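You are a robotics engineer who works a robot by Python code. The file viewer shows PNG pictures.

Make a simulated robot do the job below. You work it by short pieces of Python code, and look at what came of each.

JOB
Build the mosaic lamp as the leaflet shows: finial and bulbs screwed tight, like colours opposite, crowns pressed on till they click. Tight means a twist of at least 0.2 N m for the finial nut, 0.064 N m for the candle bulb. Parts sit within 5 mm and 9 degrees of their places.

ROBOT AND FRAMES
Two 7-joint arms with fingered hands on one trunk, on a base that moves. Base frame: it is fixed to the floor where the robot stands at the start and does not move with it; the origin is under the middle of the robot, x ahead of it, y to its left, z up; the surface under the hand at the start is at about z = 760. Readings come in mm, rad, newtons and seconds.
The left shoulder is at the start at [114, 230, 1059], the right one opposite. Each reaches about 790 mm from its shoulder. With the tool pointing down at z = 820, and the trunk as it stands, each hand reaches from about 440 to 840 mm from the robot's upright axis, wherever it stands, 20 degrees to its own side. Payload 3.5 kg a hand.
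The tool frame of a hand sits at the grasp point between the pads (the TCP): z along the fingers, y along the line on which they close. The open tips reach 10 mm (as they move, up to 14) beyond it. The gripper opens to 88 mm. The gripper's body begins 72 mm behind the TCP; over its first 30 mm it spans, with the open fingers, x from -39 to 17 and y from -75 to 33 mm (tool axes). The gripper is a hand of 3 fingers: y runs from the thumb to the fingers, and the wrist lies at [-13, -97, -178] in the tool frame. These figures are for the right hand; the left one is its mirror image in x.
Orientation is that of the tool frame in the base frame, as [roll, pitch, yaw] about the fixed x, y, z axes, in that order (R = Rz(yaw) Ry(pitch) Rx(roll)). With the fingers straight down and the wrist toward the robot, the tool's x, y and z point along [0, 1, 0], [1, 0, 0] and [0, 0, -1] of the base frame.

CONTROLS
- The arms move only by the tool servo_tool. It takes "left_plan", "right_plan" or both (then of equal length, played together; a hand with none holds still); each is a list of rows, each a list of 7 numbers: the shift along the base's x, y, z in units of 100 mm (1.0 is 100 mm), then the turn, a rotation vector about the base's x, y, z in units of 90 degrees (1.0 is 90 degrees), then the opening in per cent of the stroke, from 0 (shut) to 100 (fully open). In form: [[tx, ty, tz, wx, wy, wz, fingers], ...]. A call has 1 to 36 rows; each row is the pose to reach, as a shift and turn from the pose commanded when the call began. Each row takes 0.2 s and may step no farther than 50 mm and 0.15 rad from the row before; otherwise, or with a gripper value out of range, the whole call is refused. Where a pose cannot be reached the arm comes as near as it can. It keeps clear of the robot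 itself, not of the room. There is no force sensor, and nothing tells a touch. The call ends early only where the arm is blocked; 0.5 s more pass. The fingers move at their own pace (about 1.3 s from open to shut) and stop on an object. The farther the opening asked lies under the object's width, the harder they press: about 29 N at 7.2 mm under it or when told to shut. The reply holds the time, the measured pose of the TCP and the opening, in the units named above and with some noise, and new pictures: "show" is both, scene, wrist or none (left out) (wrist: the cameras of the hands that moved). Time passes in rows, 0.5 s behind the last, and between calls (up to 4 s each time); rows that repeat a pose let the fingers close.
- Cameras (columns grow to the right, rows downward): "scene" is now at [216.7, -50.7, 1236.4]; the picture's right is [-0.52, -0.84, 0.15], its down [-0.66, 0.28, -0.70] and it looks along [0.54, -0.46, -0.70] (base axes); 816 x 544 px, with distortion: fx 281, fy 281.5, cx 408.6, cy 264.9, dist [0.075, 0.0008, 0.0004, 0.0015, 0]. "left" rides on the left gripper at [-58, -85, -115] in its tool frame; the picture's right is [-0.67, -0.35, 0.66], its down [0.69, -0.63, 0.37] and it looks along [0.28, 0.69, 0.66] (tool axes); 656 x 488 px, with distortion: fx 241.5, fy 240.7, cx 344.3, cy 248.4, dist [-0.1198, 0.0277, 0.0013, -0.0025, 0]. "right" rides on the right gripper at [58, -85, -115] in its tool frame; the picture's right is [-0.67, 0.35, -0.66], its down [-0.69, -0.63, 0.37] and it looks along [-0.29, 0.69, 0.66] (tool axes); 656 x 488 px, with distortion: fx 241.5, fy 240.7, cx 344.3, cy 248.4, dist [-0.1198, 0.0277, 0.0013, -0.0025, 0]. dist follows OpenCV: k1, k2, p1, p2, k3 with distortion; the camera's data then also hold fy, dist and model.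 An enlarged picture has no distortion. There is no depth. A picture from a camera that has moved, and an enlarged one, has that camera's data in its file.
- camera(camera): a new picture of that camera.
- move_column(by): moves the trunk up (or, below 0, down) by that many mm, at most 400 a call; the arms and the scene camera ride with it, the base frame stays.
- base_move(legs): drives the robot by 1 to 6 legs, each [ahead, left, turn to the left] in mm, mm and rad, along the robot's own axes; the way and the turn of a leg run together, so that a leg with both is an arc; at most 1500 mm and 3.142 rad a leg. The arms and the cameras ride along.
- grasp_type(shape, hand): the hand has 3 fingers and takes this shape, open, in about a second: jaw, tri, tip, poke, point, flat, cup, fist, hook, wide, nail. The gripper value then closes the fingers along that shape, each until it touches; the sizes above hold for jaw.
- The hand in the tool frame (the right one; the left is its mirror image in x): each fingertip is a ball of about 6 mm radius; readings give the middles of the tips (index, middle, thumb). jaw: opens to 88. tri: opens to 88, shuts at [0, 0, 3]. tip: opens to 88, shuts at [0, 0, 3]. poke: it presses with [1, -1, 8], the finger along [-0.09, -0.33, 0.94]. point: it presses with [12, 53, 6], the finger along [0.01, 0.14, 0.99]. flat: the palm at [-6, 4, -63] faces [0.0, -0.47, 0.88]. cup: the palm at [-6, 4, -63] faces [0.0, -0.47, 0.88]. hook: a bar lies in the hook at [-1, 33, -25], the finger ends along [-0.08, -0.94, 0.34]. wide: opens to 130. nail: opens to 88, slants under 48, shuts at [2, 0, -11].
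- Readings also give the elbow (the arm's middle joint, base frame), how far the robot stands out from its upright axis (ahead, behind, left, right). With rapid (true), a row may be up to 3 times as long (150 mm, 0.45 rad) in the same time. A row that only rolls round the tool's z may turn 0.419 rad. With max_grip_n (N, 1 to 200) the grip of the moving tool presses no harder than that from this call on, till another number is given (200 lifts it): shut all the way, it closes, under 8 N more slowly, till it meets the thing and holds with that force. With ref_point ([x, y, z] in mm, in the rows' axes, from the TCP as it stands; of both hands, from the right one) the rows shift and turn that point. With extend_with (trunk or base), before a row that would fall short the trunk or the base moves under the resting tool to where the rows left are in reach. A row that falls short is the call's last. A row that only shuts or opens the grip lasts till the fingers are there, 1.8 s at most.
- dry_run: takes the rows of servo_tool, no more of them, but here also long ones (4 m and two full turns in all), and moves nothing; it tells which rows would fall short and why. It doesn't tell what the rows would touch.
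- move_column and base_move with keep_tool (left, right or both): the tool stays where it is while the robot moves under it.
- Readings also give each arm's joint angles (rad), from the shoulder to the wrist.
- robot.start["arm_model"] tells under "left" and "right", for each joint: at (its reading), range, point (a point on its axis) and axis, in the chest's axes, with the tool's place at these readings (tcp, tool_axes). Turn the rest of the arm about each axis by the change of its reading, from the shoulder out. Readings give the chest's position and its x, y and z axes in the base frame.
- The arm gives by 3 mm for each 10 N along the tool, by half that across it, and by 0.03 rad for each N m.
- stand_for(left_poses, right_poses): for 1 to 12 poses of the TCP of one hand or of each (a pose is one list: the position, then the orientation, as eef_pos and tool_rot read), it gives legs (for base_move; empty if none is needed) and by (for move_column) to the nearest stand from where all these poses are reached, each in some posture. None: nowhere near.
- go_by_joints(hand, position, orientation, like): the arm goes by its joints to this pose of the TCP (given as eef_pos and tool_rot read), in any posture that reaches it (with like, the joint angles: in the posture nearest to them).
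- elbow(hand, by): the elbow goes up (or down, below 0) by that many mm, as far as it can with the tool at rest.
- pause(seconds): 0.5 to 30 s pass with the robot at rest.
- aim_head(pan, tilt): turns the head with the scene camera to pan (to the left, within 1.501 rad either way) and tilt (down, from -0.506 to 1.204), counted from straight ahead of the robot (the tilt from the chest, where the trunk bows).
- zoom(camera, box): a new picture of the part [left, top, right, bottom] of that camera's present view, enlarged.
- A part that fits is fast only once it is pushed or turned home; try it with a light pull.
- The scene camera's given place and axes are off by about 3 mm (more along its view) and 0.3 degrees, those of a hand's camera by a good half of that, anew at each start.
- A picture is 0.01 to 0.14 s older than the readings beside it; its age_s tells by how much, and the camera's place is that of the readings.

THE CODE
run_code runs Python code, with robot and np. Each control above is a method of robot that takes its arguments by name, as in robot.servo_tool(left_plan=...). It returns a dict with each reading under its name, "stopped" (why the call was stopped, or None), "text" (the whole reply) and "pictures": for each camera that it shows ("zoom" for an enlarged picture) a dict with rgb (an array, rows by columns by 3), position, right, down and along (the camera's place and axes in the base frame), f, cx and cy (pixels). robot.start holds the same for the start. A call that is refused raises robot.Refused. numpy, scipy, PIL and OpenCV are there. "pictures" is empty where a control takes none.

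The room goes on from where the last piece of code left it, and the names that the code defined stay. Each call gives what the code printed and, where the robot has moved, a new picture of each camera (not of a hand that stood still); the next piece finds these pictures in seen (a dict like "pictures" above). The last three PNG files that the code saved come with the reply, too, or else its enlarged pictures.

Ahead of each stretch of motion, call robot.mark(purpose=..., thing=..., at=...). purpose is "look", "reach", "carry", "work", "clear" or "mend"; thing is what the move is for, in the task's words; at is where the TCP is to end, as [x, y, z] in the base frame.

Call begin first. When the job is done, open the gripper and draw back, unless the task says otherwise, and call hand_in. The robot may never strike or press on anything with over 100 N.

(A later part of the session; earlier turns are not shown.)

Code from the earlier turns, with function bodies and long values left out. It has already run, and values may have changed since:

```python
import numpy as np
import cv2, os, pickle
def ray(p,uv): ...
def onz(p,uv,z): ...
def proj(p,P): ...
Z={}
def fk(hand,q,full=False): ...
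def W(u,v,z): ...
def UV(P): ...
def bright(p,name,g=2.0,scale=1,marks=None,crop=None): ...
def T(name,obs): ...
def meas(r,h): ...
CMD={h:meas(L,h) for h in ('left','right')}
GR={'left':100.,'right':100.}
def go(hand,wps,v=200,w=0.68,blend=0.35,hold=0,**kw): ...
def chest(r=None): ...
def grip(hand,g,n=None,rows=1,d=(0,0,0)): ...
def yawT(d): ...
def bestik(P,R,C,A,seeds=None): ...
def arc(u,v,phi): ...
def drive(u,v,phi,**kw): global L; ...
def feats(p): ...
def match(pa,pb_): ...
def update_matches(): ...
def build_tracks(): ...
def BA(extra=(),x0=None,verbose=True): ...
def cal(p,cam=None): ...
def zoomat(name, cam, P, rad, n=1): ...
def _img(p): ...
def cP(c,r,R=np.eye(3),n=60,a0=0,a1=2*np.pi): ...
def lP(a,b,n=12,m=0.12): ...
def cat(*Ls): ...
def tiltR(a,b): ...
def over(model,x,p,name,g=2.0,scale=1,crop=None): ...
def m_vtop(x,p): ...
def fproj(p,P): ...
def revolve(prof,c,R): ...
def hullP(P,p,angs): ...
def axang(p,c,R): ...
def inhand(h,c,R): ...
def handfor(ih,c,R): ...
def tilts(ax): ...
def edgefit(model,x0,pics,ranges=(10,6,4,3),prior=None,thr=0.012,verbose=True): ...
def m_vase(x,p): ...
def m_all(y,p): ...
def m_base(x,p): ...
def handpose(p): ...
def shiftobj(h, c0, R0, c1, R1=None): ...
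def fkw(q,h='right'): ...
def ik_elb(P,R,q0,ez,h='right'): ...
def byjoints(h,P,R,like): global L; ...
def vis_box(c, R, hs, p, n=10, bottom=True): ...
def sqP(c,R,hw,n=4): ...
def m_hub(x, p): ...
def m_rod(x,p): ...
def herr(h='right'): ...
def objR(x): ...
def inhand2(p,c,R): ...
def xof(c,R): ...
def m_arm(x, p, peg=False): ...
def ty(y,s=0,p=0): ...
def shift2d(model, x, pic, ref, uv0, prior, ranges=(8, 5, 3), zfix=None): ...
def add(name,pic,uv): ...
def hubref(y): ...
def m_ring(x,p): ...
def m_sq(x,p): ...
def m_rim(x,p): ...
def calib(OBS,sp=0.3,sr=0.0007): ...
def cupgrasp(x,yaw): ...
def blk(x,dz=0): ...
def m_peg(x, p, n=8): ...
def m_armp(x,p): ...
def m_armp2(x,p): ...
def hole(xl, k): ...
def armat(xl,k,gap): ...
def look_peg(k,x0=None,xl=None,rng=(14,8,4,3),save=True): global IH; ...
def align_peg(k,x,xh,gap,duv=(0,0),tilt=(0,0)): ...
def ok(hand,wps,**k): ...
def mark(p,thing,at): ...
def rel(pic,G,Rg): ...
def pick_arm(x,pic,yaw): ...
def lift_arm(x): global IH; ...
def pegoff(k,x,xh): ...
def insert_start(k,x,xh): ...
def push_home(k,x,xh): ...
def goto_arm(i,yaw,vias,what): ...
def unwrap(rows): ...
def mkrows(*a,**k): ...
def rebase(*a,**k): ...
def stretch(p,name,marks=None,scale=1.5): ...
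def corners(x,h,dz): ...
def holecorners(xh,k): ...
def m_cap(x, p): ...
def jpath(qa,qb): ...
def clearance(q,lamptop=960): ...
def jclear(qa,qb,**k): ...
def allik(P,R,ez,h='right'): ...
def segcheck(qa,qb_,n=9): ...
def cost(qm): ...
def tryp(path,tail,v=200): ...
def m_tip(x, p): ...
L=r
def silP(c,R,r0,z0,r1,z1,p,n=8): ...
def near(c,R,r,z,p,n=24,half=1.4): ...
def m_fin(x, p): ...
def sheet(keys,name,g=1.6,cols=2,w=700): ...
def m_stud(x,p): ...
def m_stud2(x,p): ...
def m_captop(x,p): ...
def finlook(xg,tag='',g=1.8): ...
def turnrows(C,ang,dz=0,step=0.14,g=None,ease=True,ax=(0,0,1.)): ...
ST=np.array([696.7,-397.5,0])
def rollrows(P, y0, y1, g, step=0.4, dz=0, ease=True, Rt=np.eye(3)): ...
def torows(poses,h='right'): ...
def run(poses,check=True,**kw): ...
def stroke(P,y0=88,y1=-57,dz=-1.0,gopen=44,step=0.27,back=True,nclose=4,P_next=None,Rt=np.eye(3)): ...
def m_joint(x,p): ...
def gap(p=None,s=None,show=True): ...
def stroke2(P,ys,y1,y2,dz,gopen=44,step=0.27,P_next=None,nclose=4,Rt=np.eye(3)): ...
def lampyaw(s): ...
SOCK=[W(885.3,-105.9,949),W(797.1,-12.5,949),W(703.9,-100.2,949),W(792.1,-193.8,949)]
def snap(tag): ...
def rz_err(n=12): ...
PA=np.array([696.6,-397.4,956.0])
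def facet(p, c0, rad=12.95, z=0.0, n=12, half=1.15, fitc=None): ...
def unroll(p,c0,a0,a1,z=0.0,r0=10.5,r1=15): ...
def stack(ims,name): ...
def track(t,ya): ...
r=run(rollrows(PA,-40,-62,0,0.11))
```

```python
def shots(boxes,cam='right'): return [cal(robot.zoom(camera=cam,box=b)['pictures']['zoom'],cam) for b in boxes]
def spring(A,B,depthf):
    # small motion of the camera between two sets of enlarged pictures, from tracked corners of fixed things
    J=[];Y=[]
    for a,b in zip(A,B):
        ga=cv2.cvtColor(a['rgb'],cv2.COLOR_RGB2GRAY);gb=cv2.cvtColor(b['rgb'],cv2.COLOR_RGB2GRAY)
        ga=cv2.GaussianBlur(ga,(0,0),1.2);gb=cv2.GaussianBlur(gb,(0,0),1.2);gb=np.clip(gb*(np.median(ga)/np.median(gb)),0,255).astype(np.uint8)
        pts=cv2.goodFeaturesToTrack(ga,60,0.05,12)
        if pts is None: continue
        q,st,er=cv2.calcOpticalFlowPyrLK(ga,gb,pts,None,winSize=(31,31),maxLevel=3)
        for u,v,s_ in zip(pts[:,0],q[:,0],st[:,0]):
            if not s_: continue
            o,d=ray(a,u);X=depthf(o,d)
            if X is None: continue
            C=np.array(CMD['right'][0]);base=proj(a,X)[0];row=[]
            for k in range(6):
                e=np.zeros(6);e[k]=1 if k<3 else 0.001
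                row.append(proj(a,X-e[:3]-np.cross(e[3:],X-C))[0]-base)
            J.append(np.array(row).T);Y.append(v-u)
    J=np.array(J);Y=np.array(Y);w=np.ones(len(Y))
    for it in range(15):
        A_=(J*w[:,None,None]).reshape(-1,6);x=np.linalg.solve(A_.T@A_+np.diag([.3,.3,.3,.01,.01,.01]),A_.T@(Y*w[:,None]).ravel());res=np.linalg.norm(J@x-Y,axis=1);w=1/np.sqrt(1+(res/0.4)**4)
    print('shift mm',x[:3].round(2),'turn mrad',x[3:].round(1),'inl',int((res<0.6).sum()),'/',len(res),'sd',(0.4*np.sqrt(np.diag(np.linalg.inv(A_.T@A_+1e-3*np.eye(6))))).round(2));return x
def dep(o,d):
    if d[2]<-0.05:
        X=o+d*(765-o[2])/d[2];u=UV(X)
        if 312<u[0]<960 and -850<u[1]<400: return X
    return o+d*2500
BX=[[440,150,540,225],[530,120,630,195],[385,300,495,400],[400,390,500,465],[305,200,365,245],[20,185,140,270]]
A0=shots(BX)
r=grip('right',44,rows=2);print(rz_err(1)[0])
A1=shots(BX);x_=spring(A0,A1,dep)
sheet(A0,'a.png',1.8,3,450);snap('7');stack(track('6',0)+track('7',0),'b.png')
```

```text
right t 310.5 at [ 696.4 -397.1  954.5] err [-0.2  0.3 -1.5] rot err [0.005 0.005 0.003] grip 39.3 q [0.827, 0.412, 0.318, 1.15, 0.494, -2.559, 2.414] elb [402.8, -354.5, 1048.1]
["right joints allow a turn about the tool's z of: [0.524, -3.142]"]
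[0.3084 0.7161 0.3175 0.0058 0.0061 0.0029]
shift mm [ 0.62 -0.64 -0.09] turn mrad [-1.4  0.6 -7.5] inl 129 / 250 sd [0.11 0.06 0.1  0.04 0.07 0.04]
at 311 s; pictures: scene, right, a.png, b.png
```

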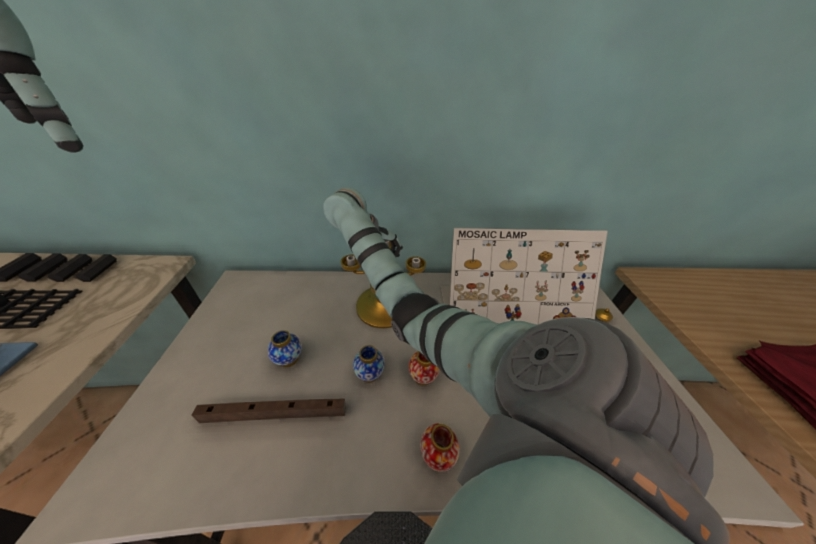

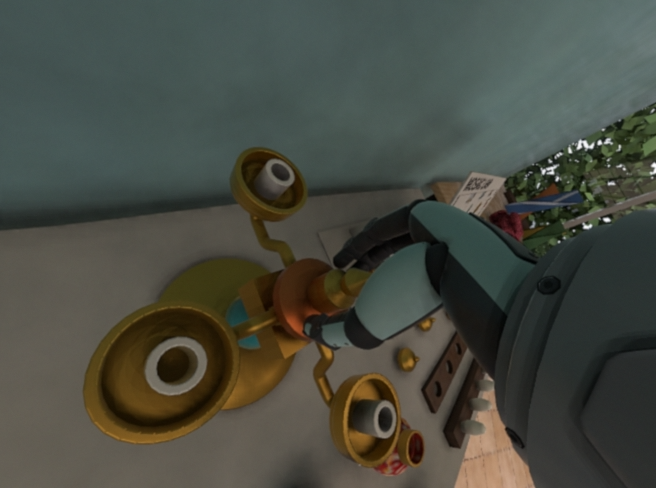

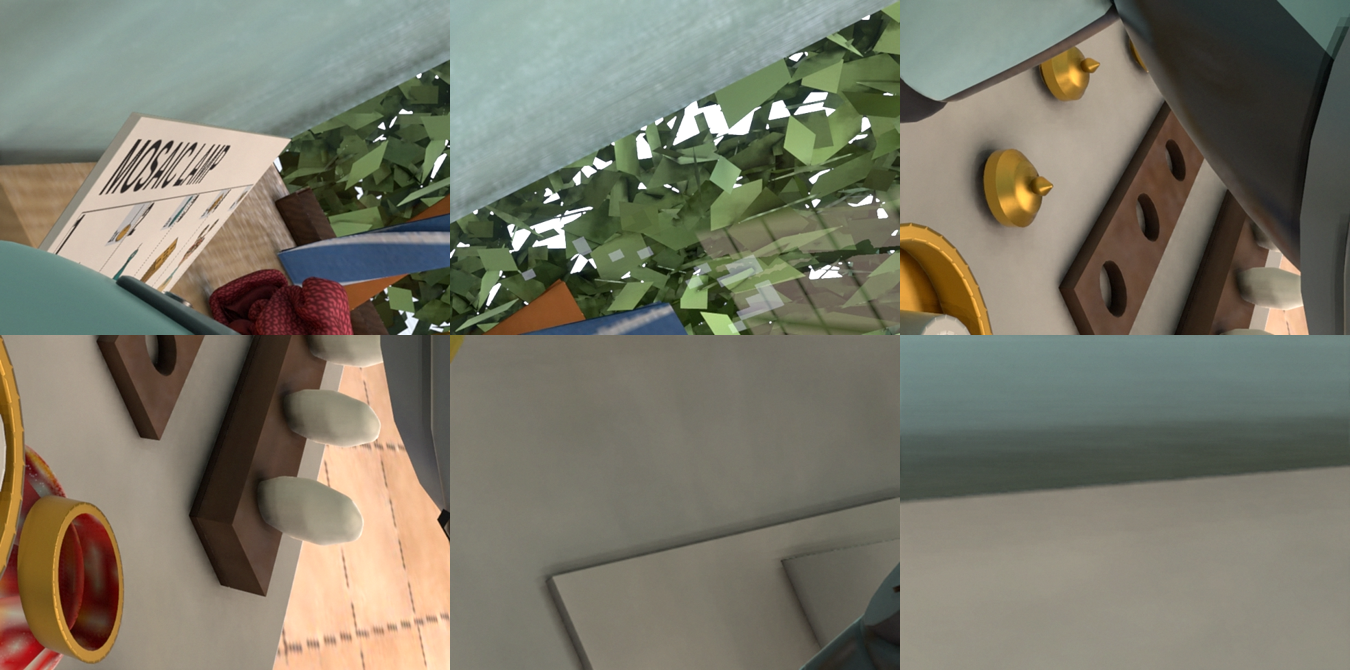

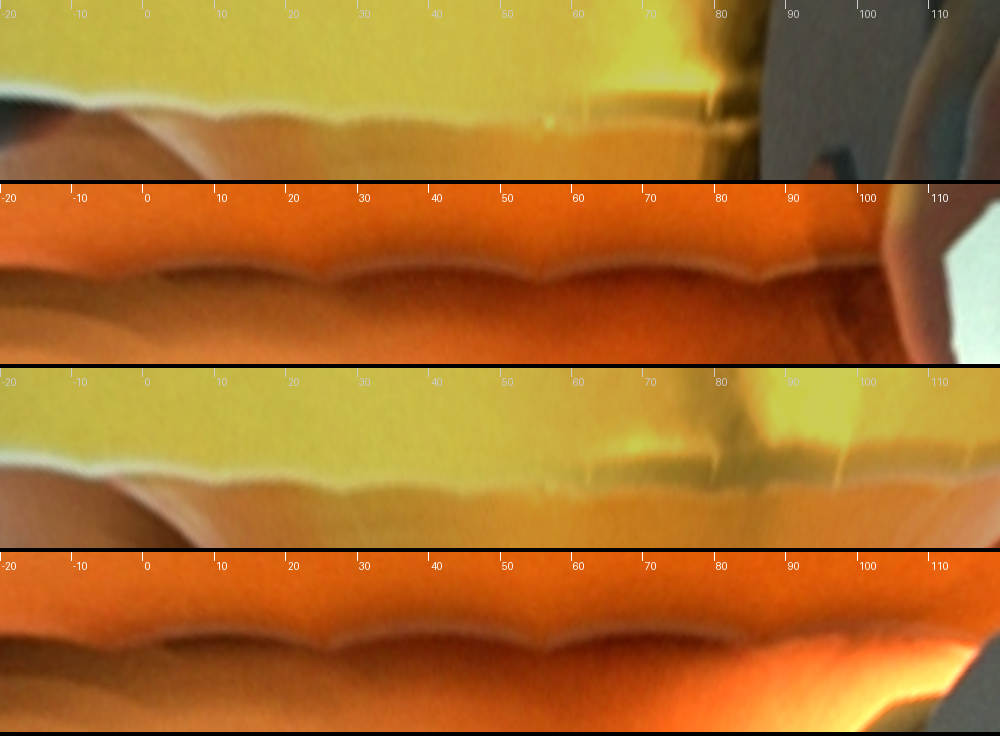

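```python
poses=rollrows(PA,-62,18,44)+[(PA,ty(18),0)]*5+rollrows(PA,18,-62,0,0.14)
r=run(poses,max_grip_n=30);print(r['right_fingertips'])
snap('8');print(rz_err(1)[0]);A2=shots(BX);x_=spring(A1,A2,dep)
stack(track('7',0)+track('8',0),'a.png');sheet(['rt8','st8'],'b.png',2.2)
```

```text
right t 316.6 at [ 700.4 -401.   954.9] err [ 3.8 -3.6 -1.1] rot err [ 0.001 -0.003  0.007] grip 12.2 q [0.819, 0.435, 0.286, 1.157, 0.536, -2.566, 2.435] elb [404.1, -357.9, 1048.7]
["right joints allow a turn about the tool's z of: [0.524, -3.142]"]
[[5.7, 4.1, 0.5], [-8.1, 10.4, 2.7], [13.2, 6.6, -7.7]]
[ 7.5185 -5.4352 -1.4705 -0.0021 -0.0108  0.0059]
shift mm [ 0.08 -0.05  0.02] turn mrad [-1.2  0.5  6.5] inl 1 / 220 sd [11.4  11.77 11.23  7.23 10.43  4.57]
at 317 s; pictures: scene, right, a.png, b.png
```

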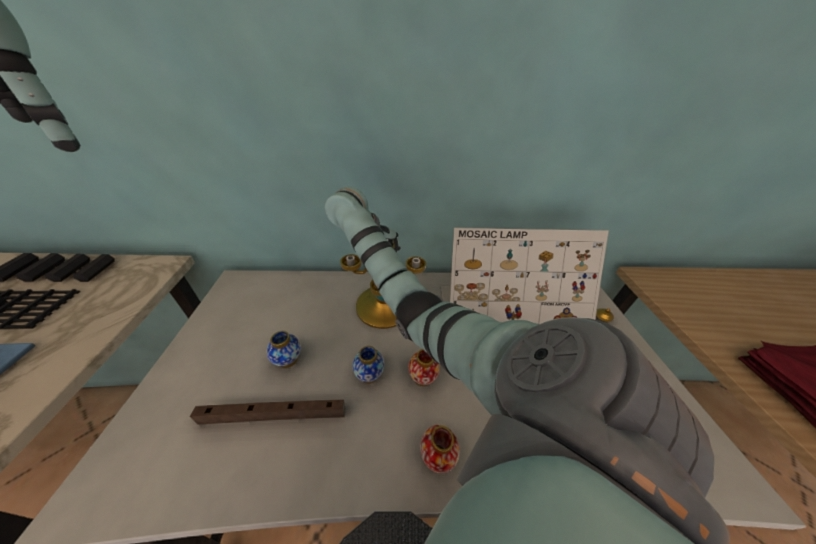

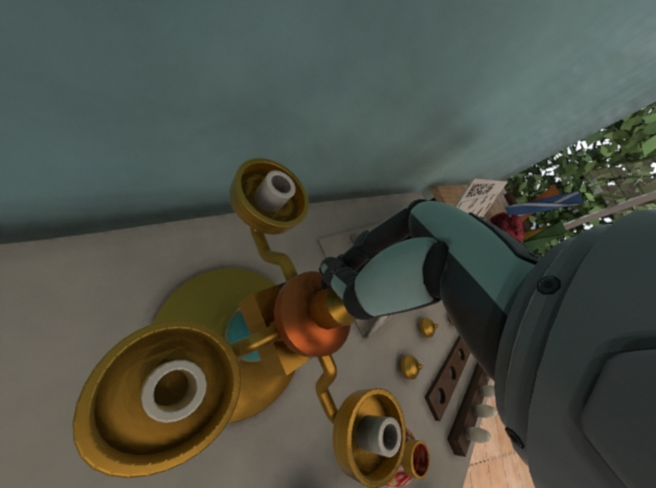

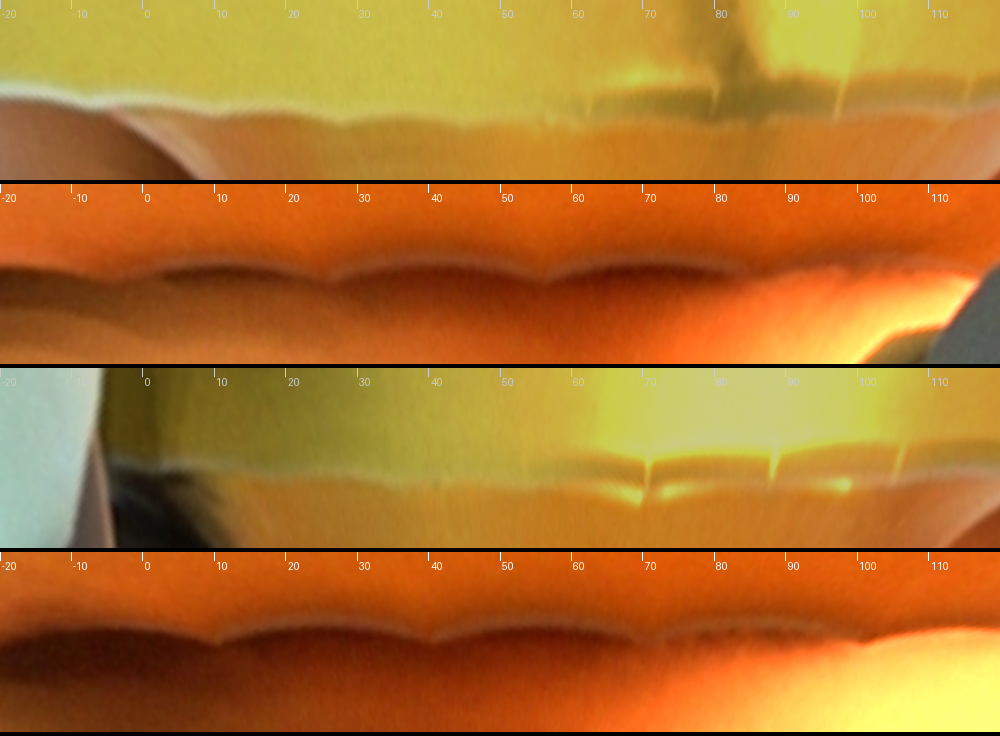

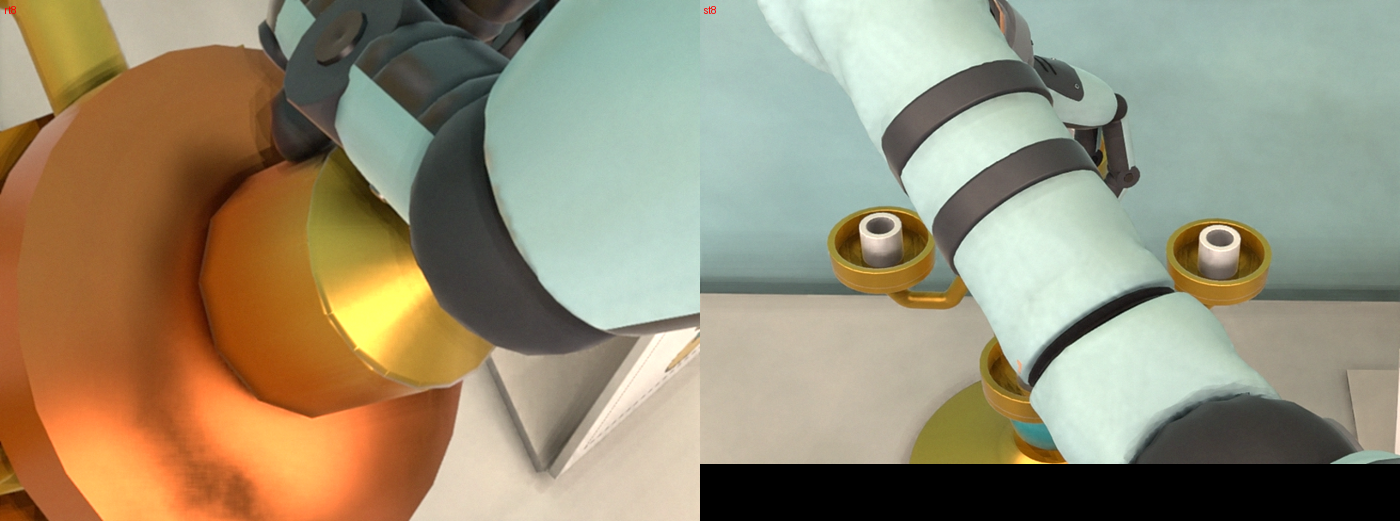

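```python
mark('clear','finial',PA+[0,0,55])
r=grip('right',50,rows=2);print(r['right_fingertips'])
snap('9');stack(track('8',0)+track('9',0),'a.png');sheet(['rt9','st9'],'b.png',2.2)
```

```text
right t 318.8 at [ 699.1 -400.8  956.6] err [ 2.5 -3.4  0.6] rot err [ 0.    -0.008  0.005] grip 44.8 q [0.82, 0.438, 0.281, 1.147, 0.534, -2.555, 2.435] elb [403.1, -357.8, 1047.4]
["right joints allow a turn about the tool's z of: [0.524, -3.142]"]
[[4.6, 28.3, 3.1], [-10.2, 28.2, 3.2], [0.3, -29.2, 1.9]]
at 319 s; pictures: scene, right, a.png, b.png
```

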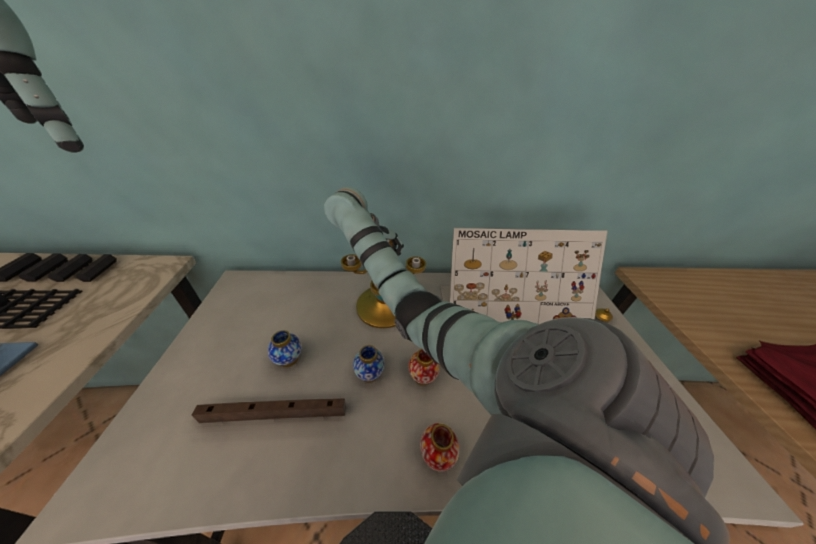

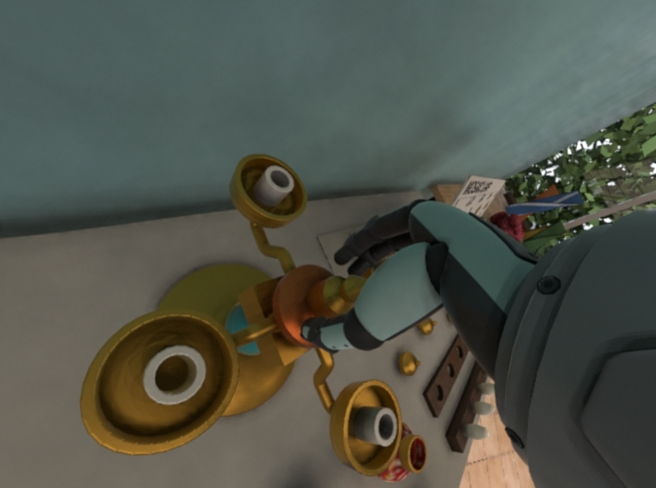

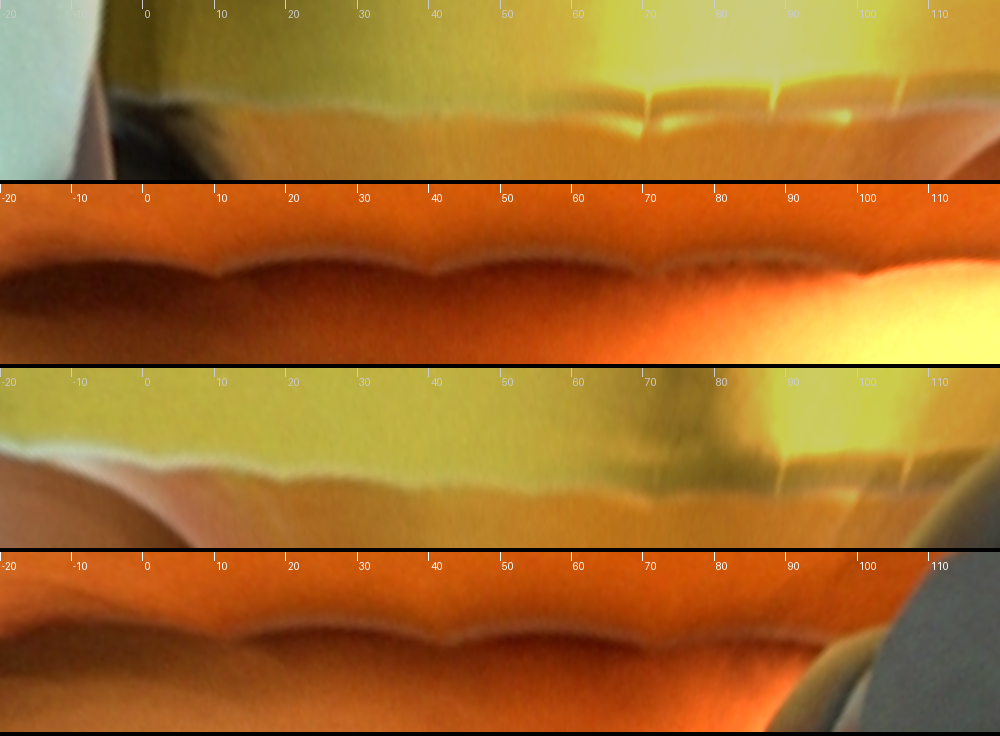

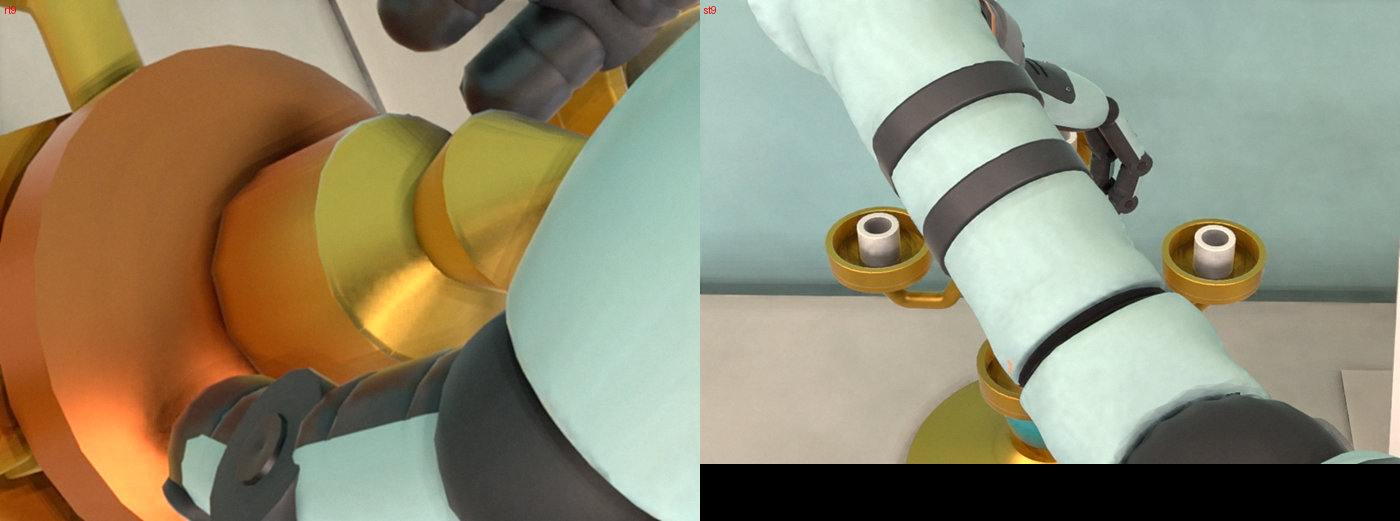

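```python
t=robot.dry_run(right_plan=[[0,0,0,0,0,0,50]])['text'];print(t)
P0,R0=CMD['right'];print((P0+np.array(L['right_fingertips'])@R0.T).round(1));print(L['text'])
```

```text
every row is in reach
right fingertips at the last pose, as now bent (base frame): [[708.0, -428.0, 954.0], [693.0, -429.0, 953.0], [697.0, -372.0, 954.0]]
[[ 704.  -425.1  952.9]
 [ 689.3 -426.5  952.8]
 [ 694.  -368.3  954.1]]
time: 318.8
left_eef_pos: [502.5, -31.9, 1345.4]
left_tool_rot: [-3.138, -0.003, 1.987]
left_grip_width: 87.6
left_shape: jaw
left_fingertips: [[-5.3, 48.6, 1.8], [9.4, 50.2, 2.6], [0.4, -50.2, 1.6]]
left_joint angles: [2.307, 0.438, -1.353, 1.08, 2.224, -1.927, 1.768]
left_elbow: [203.0, 122.3, 1436.7]
right_eef_pos: [699.1, -400.8, 956.6]
right_tool_rot: [3.141, -0.008, 0.104]
right_grip_width: 44.8
right_shape: jaw
right_fingertips: [[4.6, 28.3, 3.1], [-10.2, 28.2, 3.2], [0.3, -29.2, 1.9]]
right_joint angles: [0.82, 0.438, 0.281, 1.147, 0.534, -2.555, 2.435]
right_elbow: [403.1, -357.8, 1047.4]
right joints allow a turn about the tool's z of: [0.524, -3.142]
trunk travel left (down, up): [-296.0, 159.0]
robot x, y, heading: [20.6, -160.3, 0.417]
stands out: [631.0, 251.0, 296.0, 551.0]
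chest position: [14.2, -162.9, 1219.9]
chest axes: [[0.9114, 0.4053, -0.0711], [-0.4062, 0.9138, 0.0014], [0.0656, 0.0276, 0.9975]]
head pan, tilt: [-0.848, 0.649]
at 319 s; pictures: scene
```

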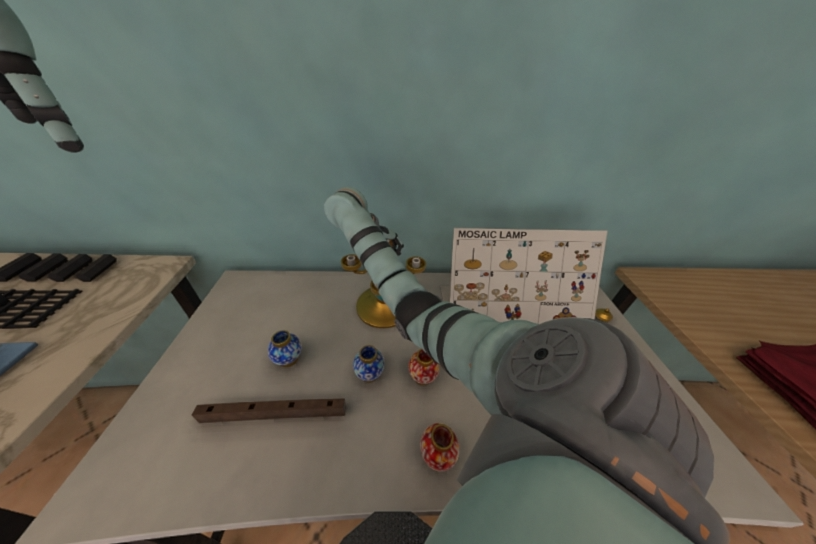

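```python
import re,json
def cmdtips(n=6):
    acc=[]
    for k in range(n):
        d=(k+0.5)/n-0.5
        t=robot.dry_run(right_plan=[[d/100,d/100,d/100,0,0,0,float(GR['right'])]])['text']
        acc.append(np.array(json.loads(re.search(r'\(base frame\): (\[\[.*\]\])',t).group(1)))-d)
    return np.mean(acc,0)
def resync(rot=False):
    tp=cmdtips();ft=np.array(L['right_fingertips']);P0,R0=CMD['right']
    if rot: R0=meas(L,'right')[1]
    P=(tp-ft@R0.T).mean(0);print('resync by',(P-P0).round(2),'res',np.abs(tp-ft@R0.T-P).max().round(2));CMD['right']=(P,R0)
resync(True)
C,A=chest()
for nm,q in (('now',L['right_joint angles']),('start',robot.start['right_joint angles'])):
    T_,R_,pts,axs=fk('right',q,True);a=axs@A.T if nm=='now' else axs
    Cw=a[4:].T@a[4:];print(nm,'a.z',a[:,2].round(2),'wrist C',Cw.round(2).tolist(),'all',(a.T@a).round(2).tolist())
```

```text
resync by [ 3.08 -3.03  0.63] res 0.46
now a.z [ 0.3  -0.65 -0.65  0.19  0.4  -0.05 -0.8 ] wrist C [[1.34, -0.36, 0.26], [-0.36, 0.86, 0.59], [0.26, 0.59, 0.8]] all [[2.43, -0.58, 0.29], [-0.58, 2.8, 0.49], [0.29, 0.49, 1.77]]
start a.z [ 0.3   0.67 -0.08  0.74  0.5   0.29 -0.59] wrist C [[1.85, -0.04, 0.12], [-0.04, 0.47, 0.11], [0.12, 0.11, 0.68]] all [[2.89, 0.02, -0.81], [0.02, 2.33, 0.17], [-0.81, 0.17, 1.78]]
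at 319 s; pictures: scene
```

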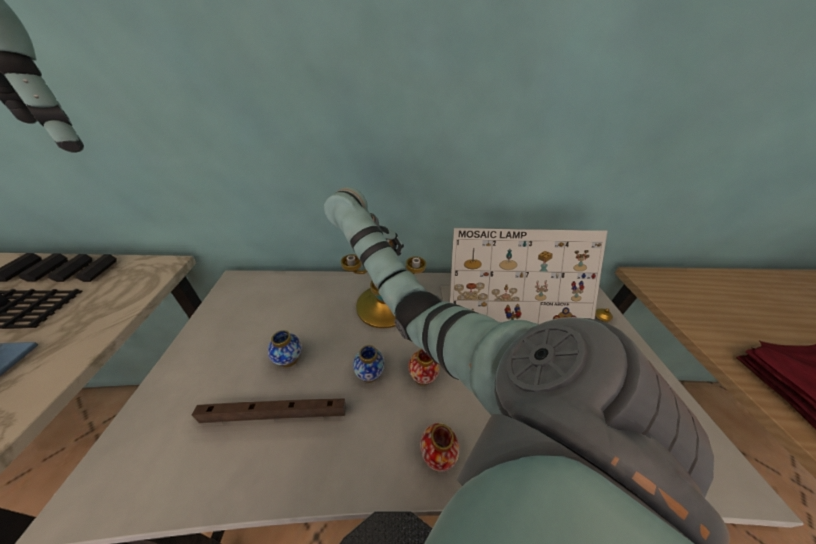

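```python
p=zoomat('r_bulb5','right',W(390,-500,810),70)
bright(p,'a.png',1.6,1.5);bright(Z['s1_bulb'],'b.png',1.4,1.5)
print(Z['s1_bulb']['position'],Z['s1_bulb']['rgb'].shape,p['position'])
```

```text
[  87.24844648  -59.70407882 1426.02003569] (542, 816, 3) [ 745.68685522 -307.46772638 1071.12900611]
at 319 s; pictures: a.png, b.png
```

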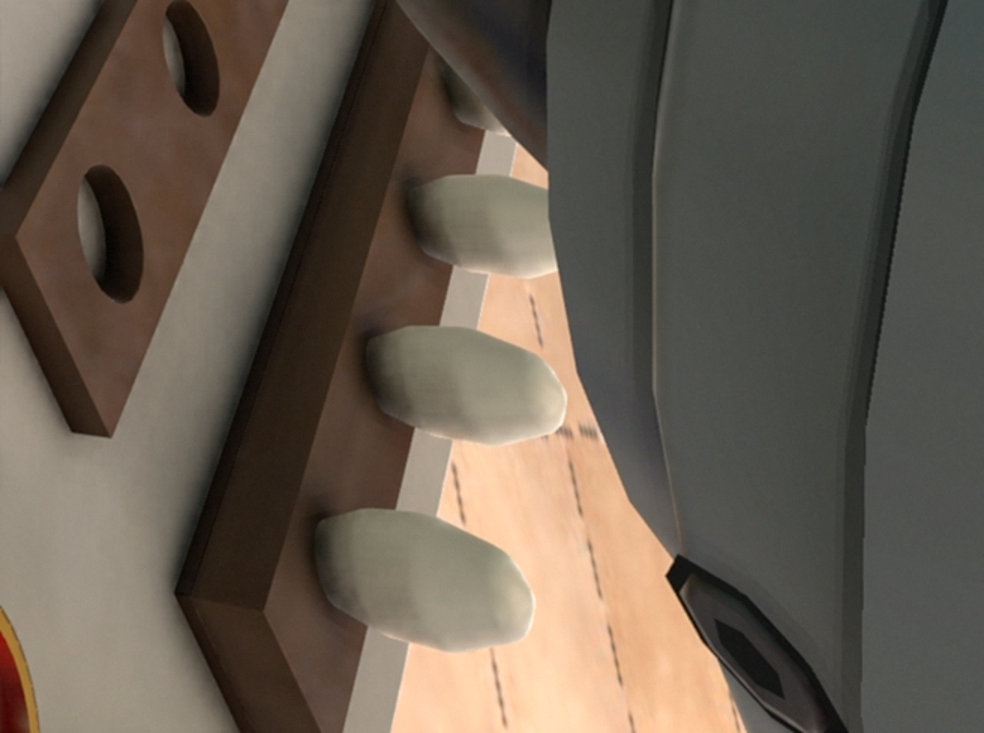

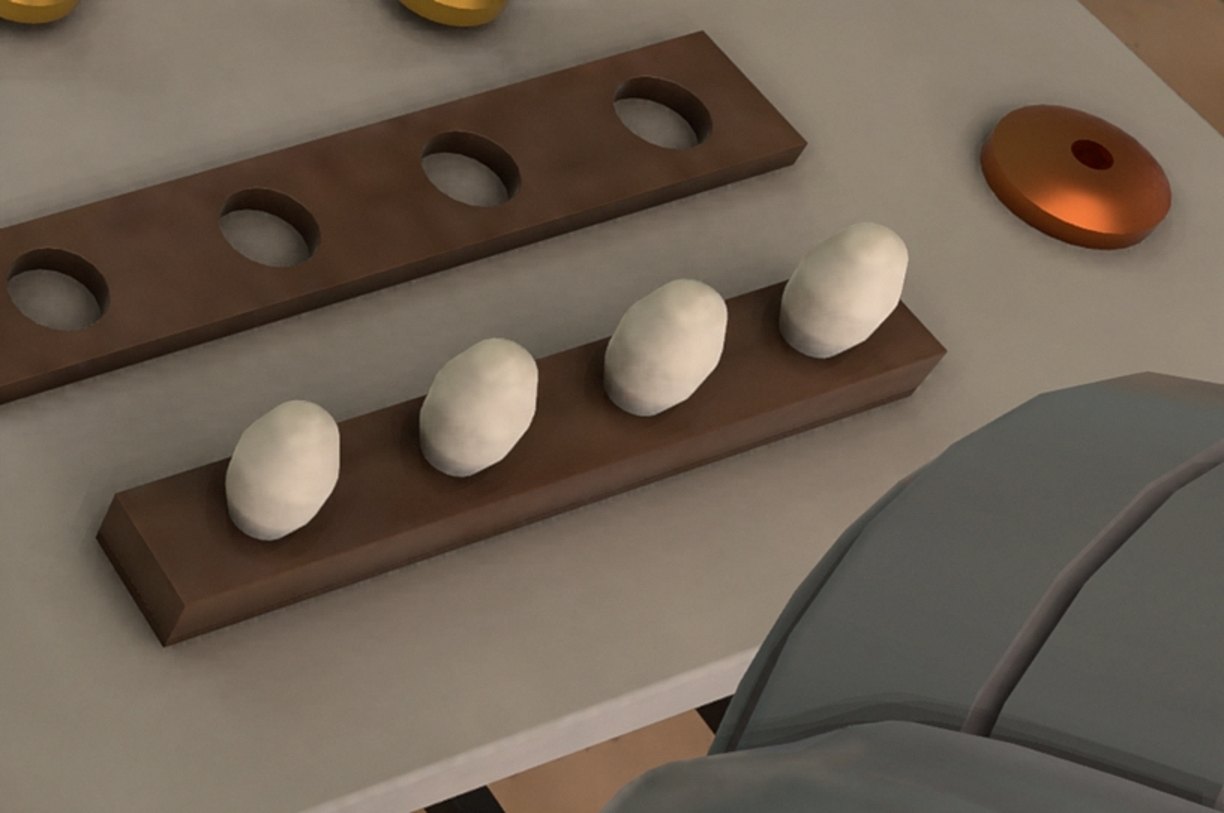

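```python
s1=Z['s1_bulb'];k=1/1.5
B0=T('b1 mid',[(p,(425*k,580*k)),(s1,(283*k,470*k))]);B1=T('b2 mid',[(p,(466*k,385*k)),(s1,(479*k,407*k))])
T('rack top corner',[(p,(265*k,610*k)),(s1,(117*k,494*k))]);T('rack foot corner',[(p,(178*k,594*k)),(s1,(97*k,537*k))])
BU=[onz(s1,np.array(uv)*k,B0[2]) for uv in ((283,470),(479,407),(665,347),(843,290))];print([UV(b).round(1) for b in BU])
def smoothsil(c,R,prof,p,n=6,m=0.1):
    # outline of a body of revolution given by (z,r) knots
    prof=np.array(prof,float);out=[];o=R.T@(np.array(p['position'])-c);rho=np.hypot(o[0],o[1]);az=np.arctan2(o[1],o[0])
    for (z0,r0),(z1,r1) in zip(prof[:-1],prof[1:]):
        k=(r1-r0)/(z1-z0);cs=(r0-k*(z0-o[2]))/rho
        for s_ in (-1,1):
            t=np.arccos(np.clip(cs,-1,1));e=np.array([np.cos(az+s_*t),np.sin(az+s_*t),0]);out.append(lP(c+R@(e*r0+[0,0,z0]),c+R@(e*r1+[0,0,z1]),n,m))
    return cat(*out)
def hullsil(P,p,n=70):
    # outline of a convex cloud, as 3D points and tangents, evenly spread by angle
    o=np.array(p['position']);c=P.mean(0);a=(c-o)/np.linalg.norm(c-o);e1=np.cross(a,[0.3,0.2,1]);e1/=np.linalg.norm(e1);e2=np.cross(a,e1)
    D=P-o;Q=np.c_[D@e1,D@e2]/(D@a)[:,None];dist=np.linalg.norm(c-o)
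    H=Q[cv2.convexHull((Q*1e3).astype(np.float32),returnPoints=False)[:,0]];H2=np.roll(H,-1,0)
    th=np.linspace(0,2*np.pi,n,endpoint=False);d=np.c_[np.cos(th),np.sin(th)];E=H2-H;N=np.c_[E[:,1],-E[:,0]];h=(N*H).sum(1);N=N*np.sign(h)[:,None];h=np.abs(h)
    t=h[None,:]/np.maximum(d@N.T,1e-12);j=t.argmin(1);q=d*t.min(1)[:,None];Tn=E[j]/np.linalg.norm(E[j],axis=1)[:,None]
    return o+dist*(a+q[:,:1]*e1+q[:,1:]*e2),Tn[:,:1]*e1+Tn[:,1:]*e2
def m_bulb(x,p):
    # centre, tilts, radius, half length, lower cut
    t=np.linspace(-np.pi/2,np.pi/2,41);z=x[6]*np.sin(t);r=x[5]*np.cos(t)**x[7] if False else x[5]*np.abs(np.cos(t))**x[7]
    return hullsil(revolve(np.c_[z,r],x[:3],tiltR(x[3],x[4])),p)
XB=[]
for b in (B0,B1):
    XB.append(edgefit(m_bulb,[*b,0,0,14,26,1.0],[p,s1],ranges=(14,8,5,3),prior=[4,4,4,3,3,3,4,0.3]))
bright(p,'a.png',1.6,1.5,marks=[(m_bulb(x,p)[0],'red') for x in XB]);bright(s1,'b.png',1.4,1.5,marks=[(m_bulb(x,s1)[0],'red') for x in XB])
```

```text
b1 mid [ 198.  -537.6  807.8] uv [ 387. -422.  808.] [0.4 0.4]
b2 mid [ 171.8 -600.5  807.6] uv [ 387. -490.  808.] [0.2 0.2]
rack top corner [ 230.6 -511.1  783.9] uv [ 407. -385.  784.] [0.1 0.1]
rack foot corner [ 230.6 -510.7  760.3] uv [ 407. -385.  760.] [0.1 0.1]
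[array([ 387. , -421.9,  807.8]), array([ 386.5, -489.9,  807.8]), array([ 386.2, -557.7,  807.8]), array([ 385.6, -625.3,  807.8])]
fit [ 198.44 -537.94  806.02    0.89    0.28   14.12   26.84    0.81] sd [0.13 0.12 0.25 0.75 0.83 0.12 0.67 0.09] inl 105 / 140 med 0.55
fit [ 172.2  -600.84  806.      0.26    0.06   14.03   27.76    0.84] sd [0.13 0.14 0.21 0.75 0.76 0.13 0.54 0.09] inl 120 / 140 med 0.44
at 319 s; pictures: a.png, b.png
```

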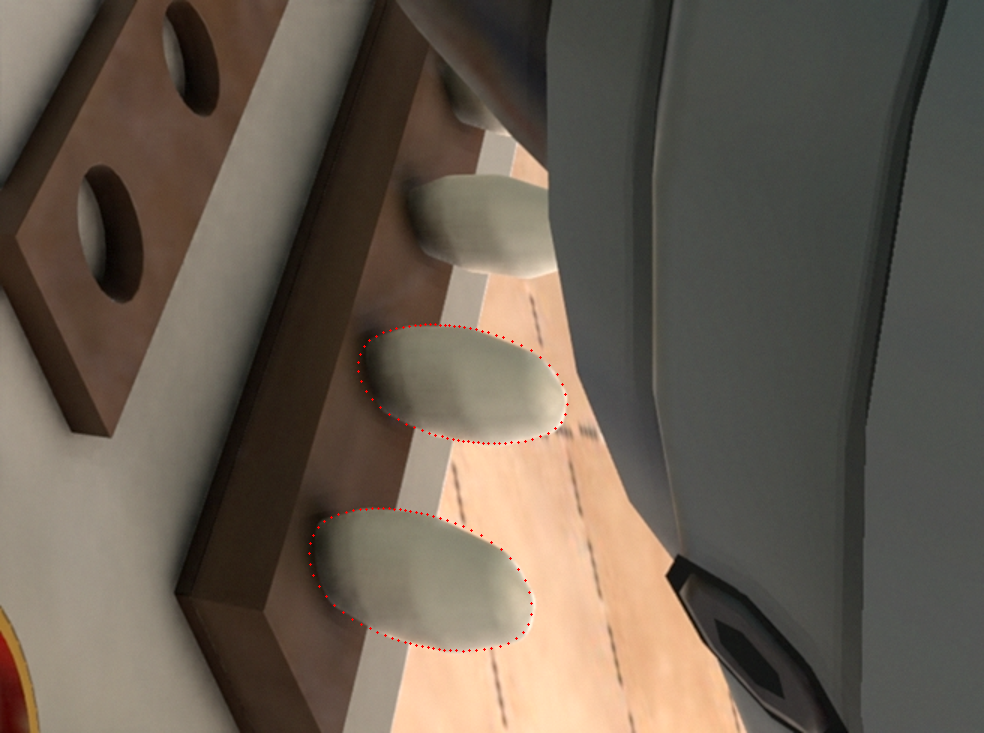

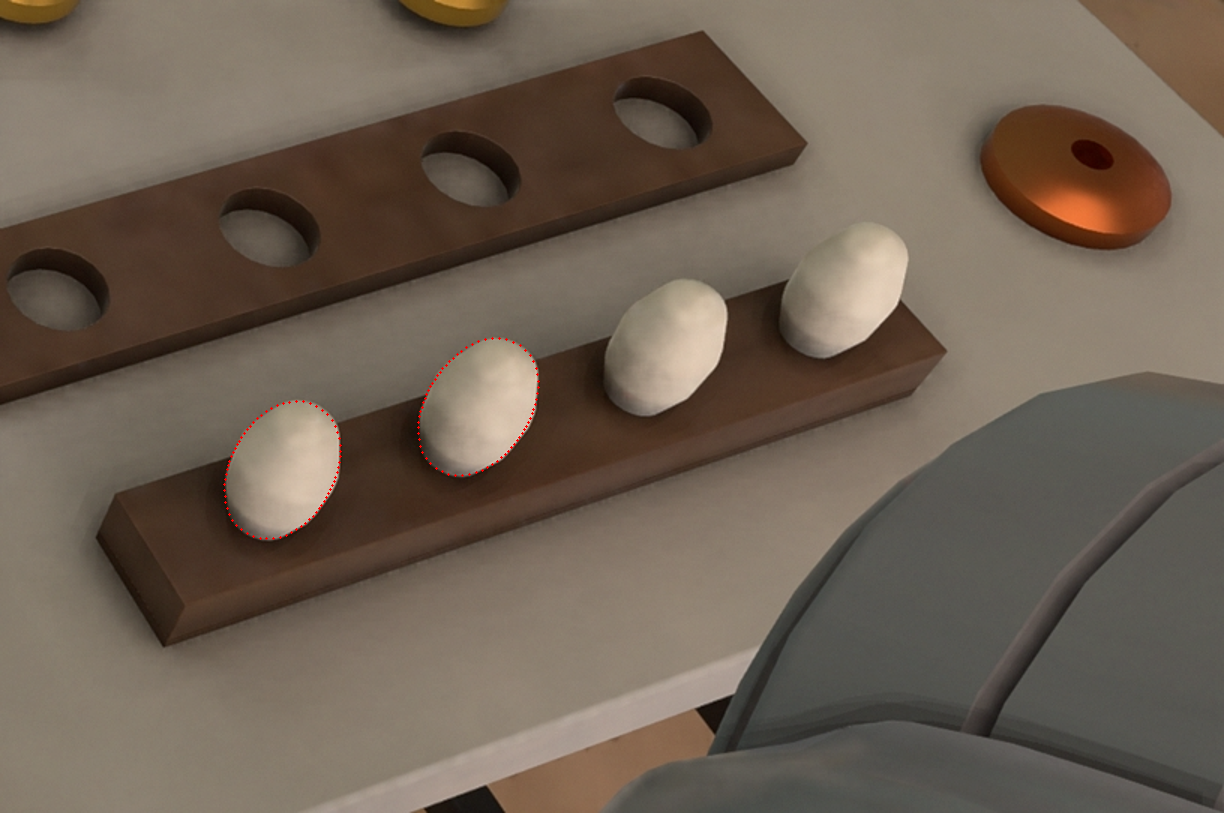

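```python
BU=[np.array([198.4,-537.9,806.]),np.array([172.2,-600.8,806.]),onz(s1,np.array((665,347))*k,807.8)+[0.4,-0.3,-1.8],onz(s1,np.array((843,290))*k,807.8)+[0.4,-0.3,-1.8]]
P0=CMD['right'][0]
def yawscan(P,ys,lead):
    out=[]
    for y in ys:
        n,m,t=tryp(lead(y),[(P,ty(y))]);out.append((y,'OK' if 'every row' in t else t[:70]))
    return out
for i in (0,3):
    b=BU[i]
    for y,t in yawscan(b,range(-150,91,30),lambda y:[(P0+[0,0,52],None,50),(W(680,-250,1010),ty(-62+(y+62)*0.3),50),(W(500,UV(b)[1]+30,930),ty(-62+(y+62)*0.8),50),(b+[0,0,70],ty(y),50)]): print(i,y,t)
```

```text
0 -150 OK
0 -120 right hand would fall short: row 15, 16, 17, 18, 19 (row 15: the arm w
0 -90 right hand would fall short: row 14, 15, 16, 17, 18, 19 (row 14: joint
0 -60 right hand would fall short: row 12, 13, 14, 15, 16, 17, 18, 19 (row 1
0 -30 right hand would fall short: row 12, 13, 14, 15, 16, 17, 18, 19 (row 1
0 0 right hand would fall short: row 12, 13, 14, 15, 16, 17, 18, 19 (row 1
0 30 right hand would fall short: row 12, 13, 14, 15, 16, 17, 18, 19 (row 1
0 60 OK
0 90 OK
3 -150 OK
3 -120 OK
3 -90 OK
3 -60 OK
3 -30 OK
3 0 OK
3 30 OK
3 60 OK
3 90 OK
at 319 s; pictures: scene
```

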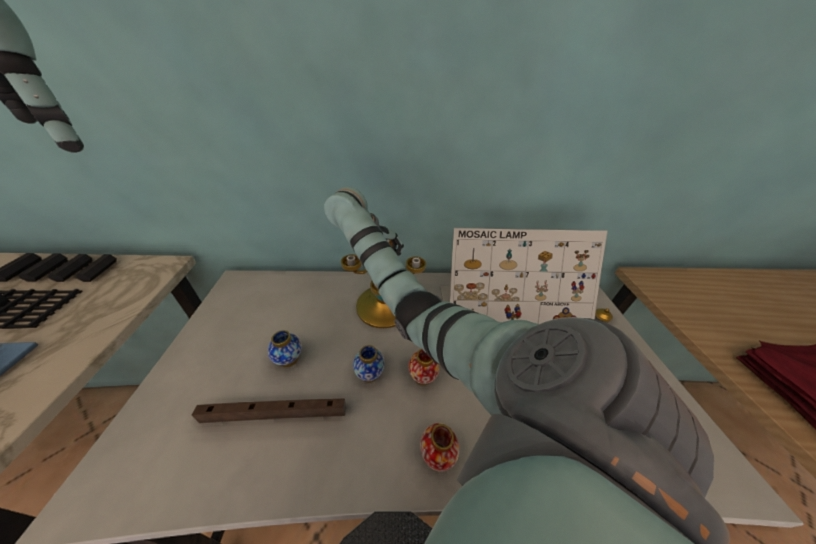

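```python
for i in (0,1,2,3):
    for y in (-150,-90,-30,30,60,90):
        q,e=ik_elb(BU[i],ty(y),np.array([-0.4,0.6,0.7,1.8,1.2,-1.3,0.5]),1020);print(i,y,q.round(2),round(e,1),UV(fkw(q)[2][3]).round(0))
sh=fkw(L['right_joint angles'])[2][1]
for k_,S_ in enumerate(SOCK):
    print(k_,[(y,int(np.linalg.norm(S_+[0,0,20]+ty(y)@[-13,-97,-178]-sh))) for y in range(-90,121,15)])
print([(y,int(np.linalg.norm(ST+[0,0,956]+ty(y)@[-13,-97,-178]-sh))) for y in range(-90,121,15)])
pts=fkw(L['right_joint angles'])[2];print(np.linalg.norm(pts[3]-pts[1]),np.linalg.norm(pts[5]-pts[3]))
```

```text
0 -150 [ 0.21 -0.36  1.46  2.21  0.41 -2.82  2.96] 3.0 [ 241. -199.  929.]
0 -90 [-0.85  0.15  0.19  2.39  0.7  -2.4   2.96] 0.0 [ 129. -470. 1018.]
0 -30 [-1.06 -0.36  0.43  2.41  0.26 -1.    0.91] 0.1 [  20. -361. 1055.]
0 30 [-0.86 -0.35  0.94  2.23  1.51 -1.36 -0.64] 0.0 [  51. -364. 1020.]
0 60 [-0.86 -0.13  0.91  2.12  1.81 -1.65 -0.89] 0.0 [  80. -422. 1020.]
0 90 [-0.83  0.07  0.86  2.03  2.01 -1.96 -1.06] 0.0 [ 121. -465. 1020.]
1 -150 [ 0.94  0.21  2.48  2.1  -0.86 -1.4   1.5 ] 0.0 [ 467. -146. 1020.]
1 -90 [-0.88 -0.03  0.49  2.33  0.52 -2.04  2.44] 0.0 [  93. -438. 1020.]
1 -30 [-0.99 -0.36  0.74  2.3   0.6  -0.97  0.61] 0.1 [  30. -365. 1044.]
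1 30 [-0.85 -0.22  1.08  2.04  1.71 -1.42 -0.73] 0.0 [  67. -401. 1020.]
1 60 [-0.84 -0.04  1.07  1.91  1.97 -1.77 -0.98] 0.0 [  99. -445. 1020.]
1 90 [-0.8   0.12  1.02  1.82  2.15 -2.13 -1.13] 0.0 [ 137. -477. 1020.]
2 -150 [-0.07 -0.07  1.51  1.98  0.71 -2.82  2.92] 0.1 [ 249. -319.  918.]
2 -90 [-0.87 -0.06  0.73  2.21  0.54 -1.83  2.15] 0.0 [  90. -435. 1020.]
2 -30 [-0.85 -0.33  1.06  2.14  0.91 -1.03  0.32] 0.0 [  53. -371. 1020.]
2 30 [-0.83 -0.09  1.21  1.82  1.85 -1.51 -0.82] 0.0 [  90. -435. 1020.]
2 60 [-0.8   0.07  1.21  1.66  2.09 -1.91 -1.05] 0.0 [ 127. -470. 1020.]
2 90 [-0.75  0.21  1.16  1.57  2.25 -2.31 -1.19] 0.0 [ 165. -493. 1020.]
3 -150 [-0.28  0.09  1.44  1.78  0.9  -2.76  2.96] 0.1 [ 238. -394.  938.]
3 -90 [-0.85 -0.03  0.92  2.04  0.59 -1.67  1.92] 0.0 [ 101. -446. 1020.]
3 -30 [-0.84 -0.19  1.18  1.93  1.1  -1.02  0.17] 0.0 [  73. -411. 1020.]
3 30 [-0.79  0.06  1.34  1.53  1.96 -1.64 -0.91] 0.0 [ 124. -468. 1020.]
3 60 [-0.73  0.22  1.36  1.35  2.14 -2.1  -1.12] 0.0 [ 168. -495. 1020.]
3 90 [-0.67  0.35  1.35  1.24  2.29 -2.56 -1.23] 0.0 [ 209. -509. 1020.]
0 [(-90, 651), (-75, 626), (-60, 600), (-45, 577), (-30, 557), (-15, 542), (0, 534), (15, 534), (30, 542), (45, 556), (60, 576), (75, 600), (90, 625), (105, 650), (120, 673)]
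1 [(-90, 620), (-75, 597), (-60, 571), (-45, 546), (-30, 523), (-15, 504), (0, 491), (15, 485), (30, 487), (45, 496), (60, 512), (75, 534), (90, 558), (105, 583), (120, 608)]
2 [(-90, 495), (-75, 471), (-60, 446), (-45, 421), (-30, 399), (-15, 381), (0, 369), (15, 366), (30, 370), (45, 382), (60, 400), (75, 423), (90, 448), (105, 473), (120, 497)]
3 [(-90, 532), (-75, 507), (-60, 482), (-45, 460), (-30, 442), (-15, 430), (0, 425), (15, 429), (30, 440), (45, 457), (60, 479), (75, 504), (90, 529), (105, 553), (120, 575)]
[(-90, 573), (-75, 549), (-60, 524), (-45, 500), (-30, 479), (-15, 463), (0, 453), (15, 452), (30, 458), (45, 472), (60, 491), (75, 514), (90, 539), (105, 564), (120, 587)]
302.448295483402 287.21471338309715
at 319 s; pictures: none, as the robot has not moved
```

```python
b=BU[0];Rg=ty(60);Gb=b+1.5*Rg[:,0]+[0,0,1.0]
path=[(P0+[0,0,54],None,52,130),(W(690,-230,1014),ty(-25),52),(W(490,-410,935),ty(40),52),(Gb+[0,0,66],Rg,52),(Gb+[0,0,48],Rg,52,100)]
t=tryp(path,[(Gb,Rg),(Gb+[0,0,80],Rg),(W(520,-380,960),Rg),(W(720,-200,1070),Rg),(SOCK[0]+[0,0,70],Rg),(SOCK[0]+[0,0,22],Rg),(SOCK[0]+[0,0,22],ty(10)),(SOCK[0]+[0,0,22],ty(-45))]);print(t)
if 'every row' in t[2]:
    mark('reach','bulb',Gb)
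    r=go('right',path,v=220)
    p=zoomat('r_b0','right',b,45);xb0=edgefit(m_bulb,[*b,0,0,14.1,27,0.82],[p],ranges=(20,12,6,4),prior=[4,4,0.7,0,0,0,0,0])
    over(m_bulb,xb0,p,'a.png',1.3,1.5);s=zoomat('s_lamp7','scene',[696.5,-397.1,930],110);lampyaw(s);bright(s,'b.png',1.7,1.3)
```

```text
(21, 29, 'every row is in reach')
right t 323.9 at [ 198.  -536.2  854.9] err [ 0.5  0.5 -0.1] rot err [-0.001  0.005 -0.001] grip 44.6 q [-0.951, -0.087, 0.937, 2.25, 1.902, -1.674, -0.763] elb [-101.9, -433.4, 1045.0]
["right joints allow a turn about the tool's z of: [0.0, -3.316]"]
fit [ 199.3  -536.6   806.6     0.      0.     14.1    27.      0.82] sd [0.3  0.07 0.48] inl 38 / 70 med 0.82
fit [ 698.6  -398.28   -0.76] sd [0.16 0.14 0.1 ] inl 141 / 242 med 0.82
at 324 s; pictures: scene, right, a.png, b.png
```

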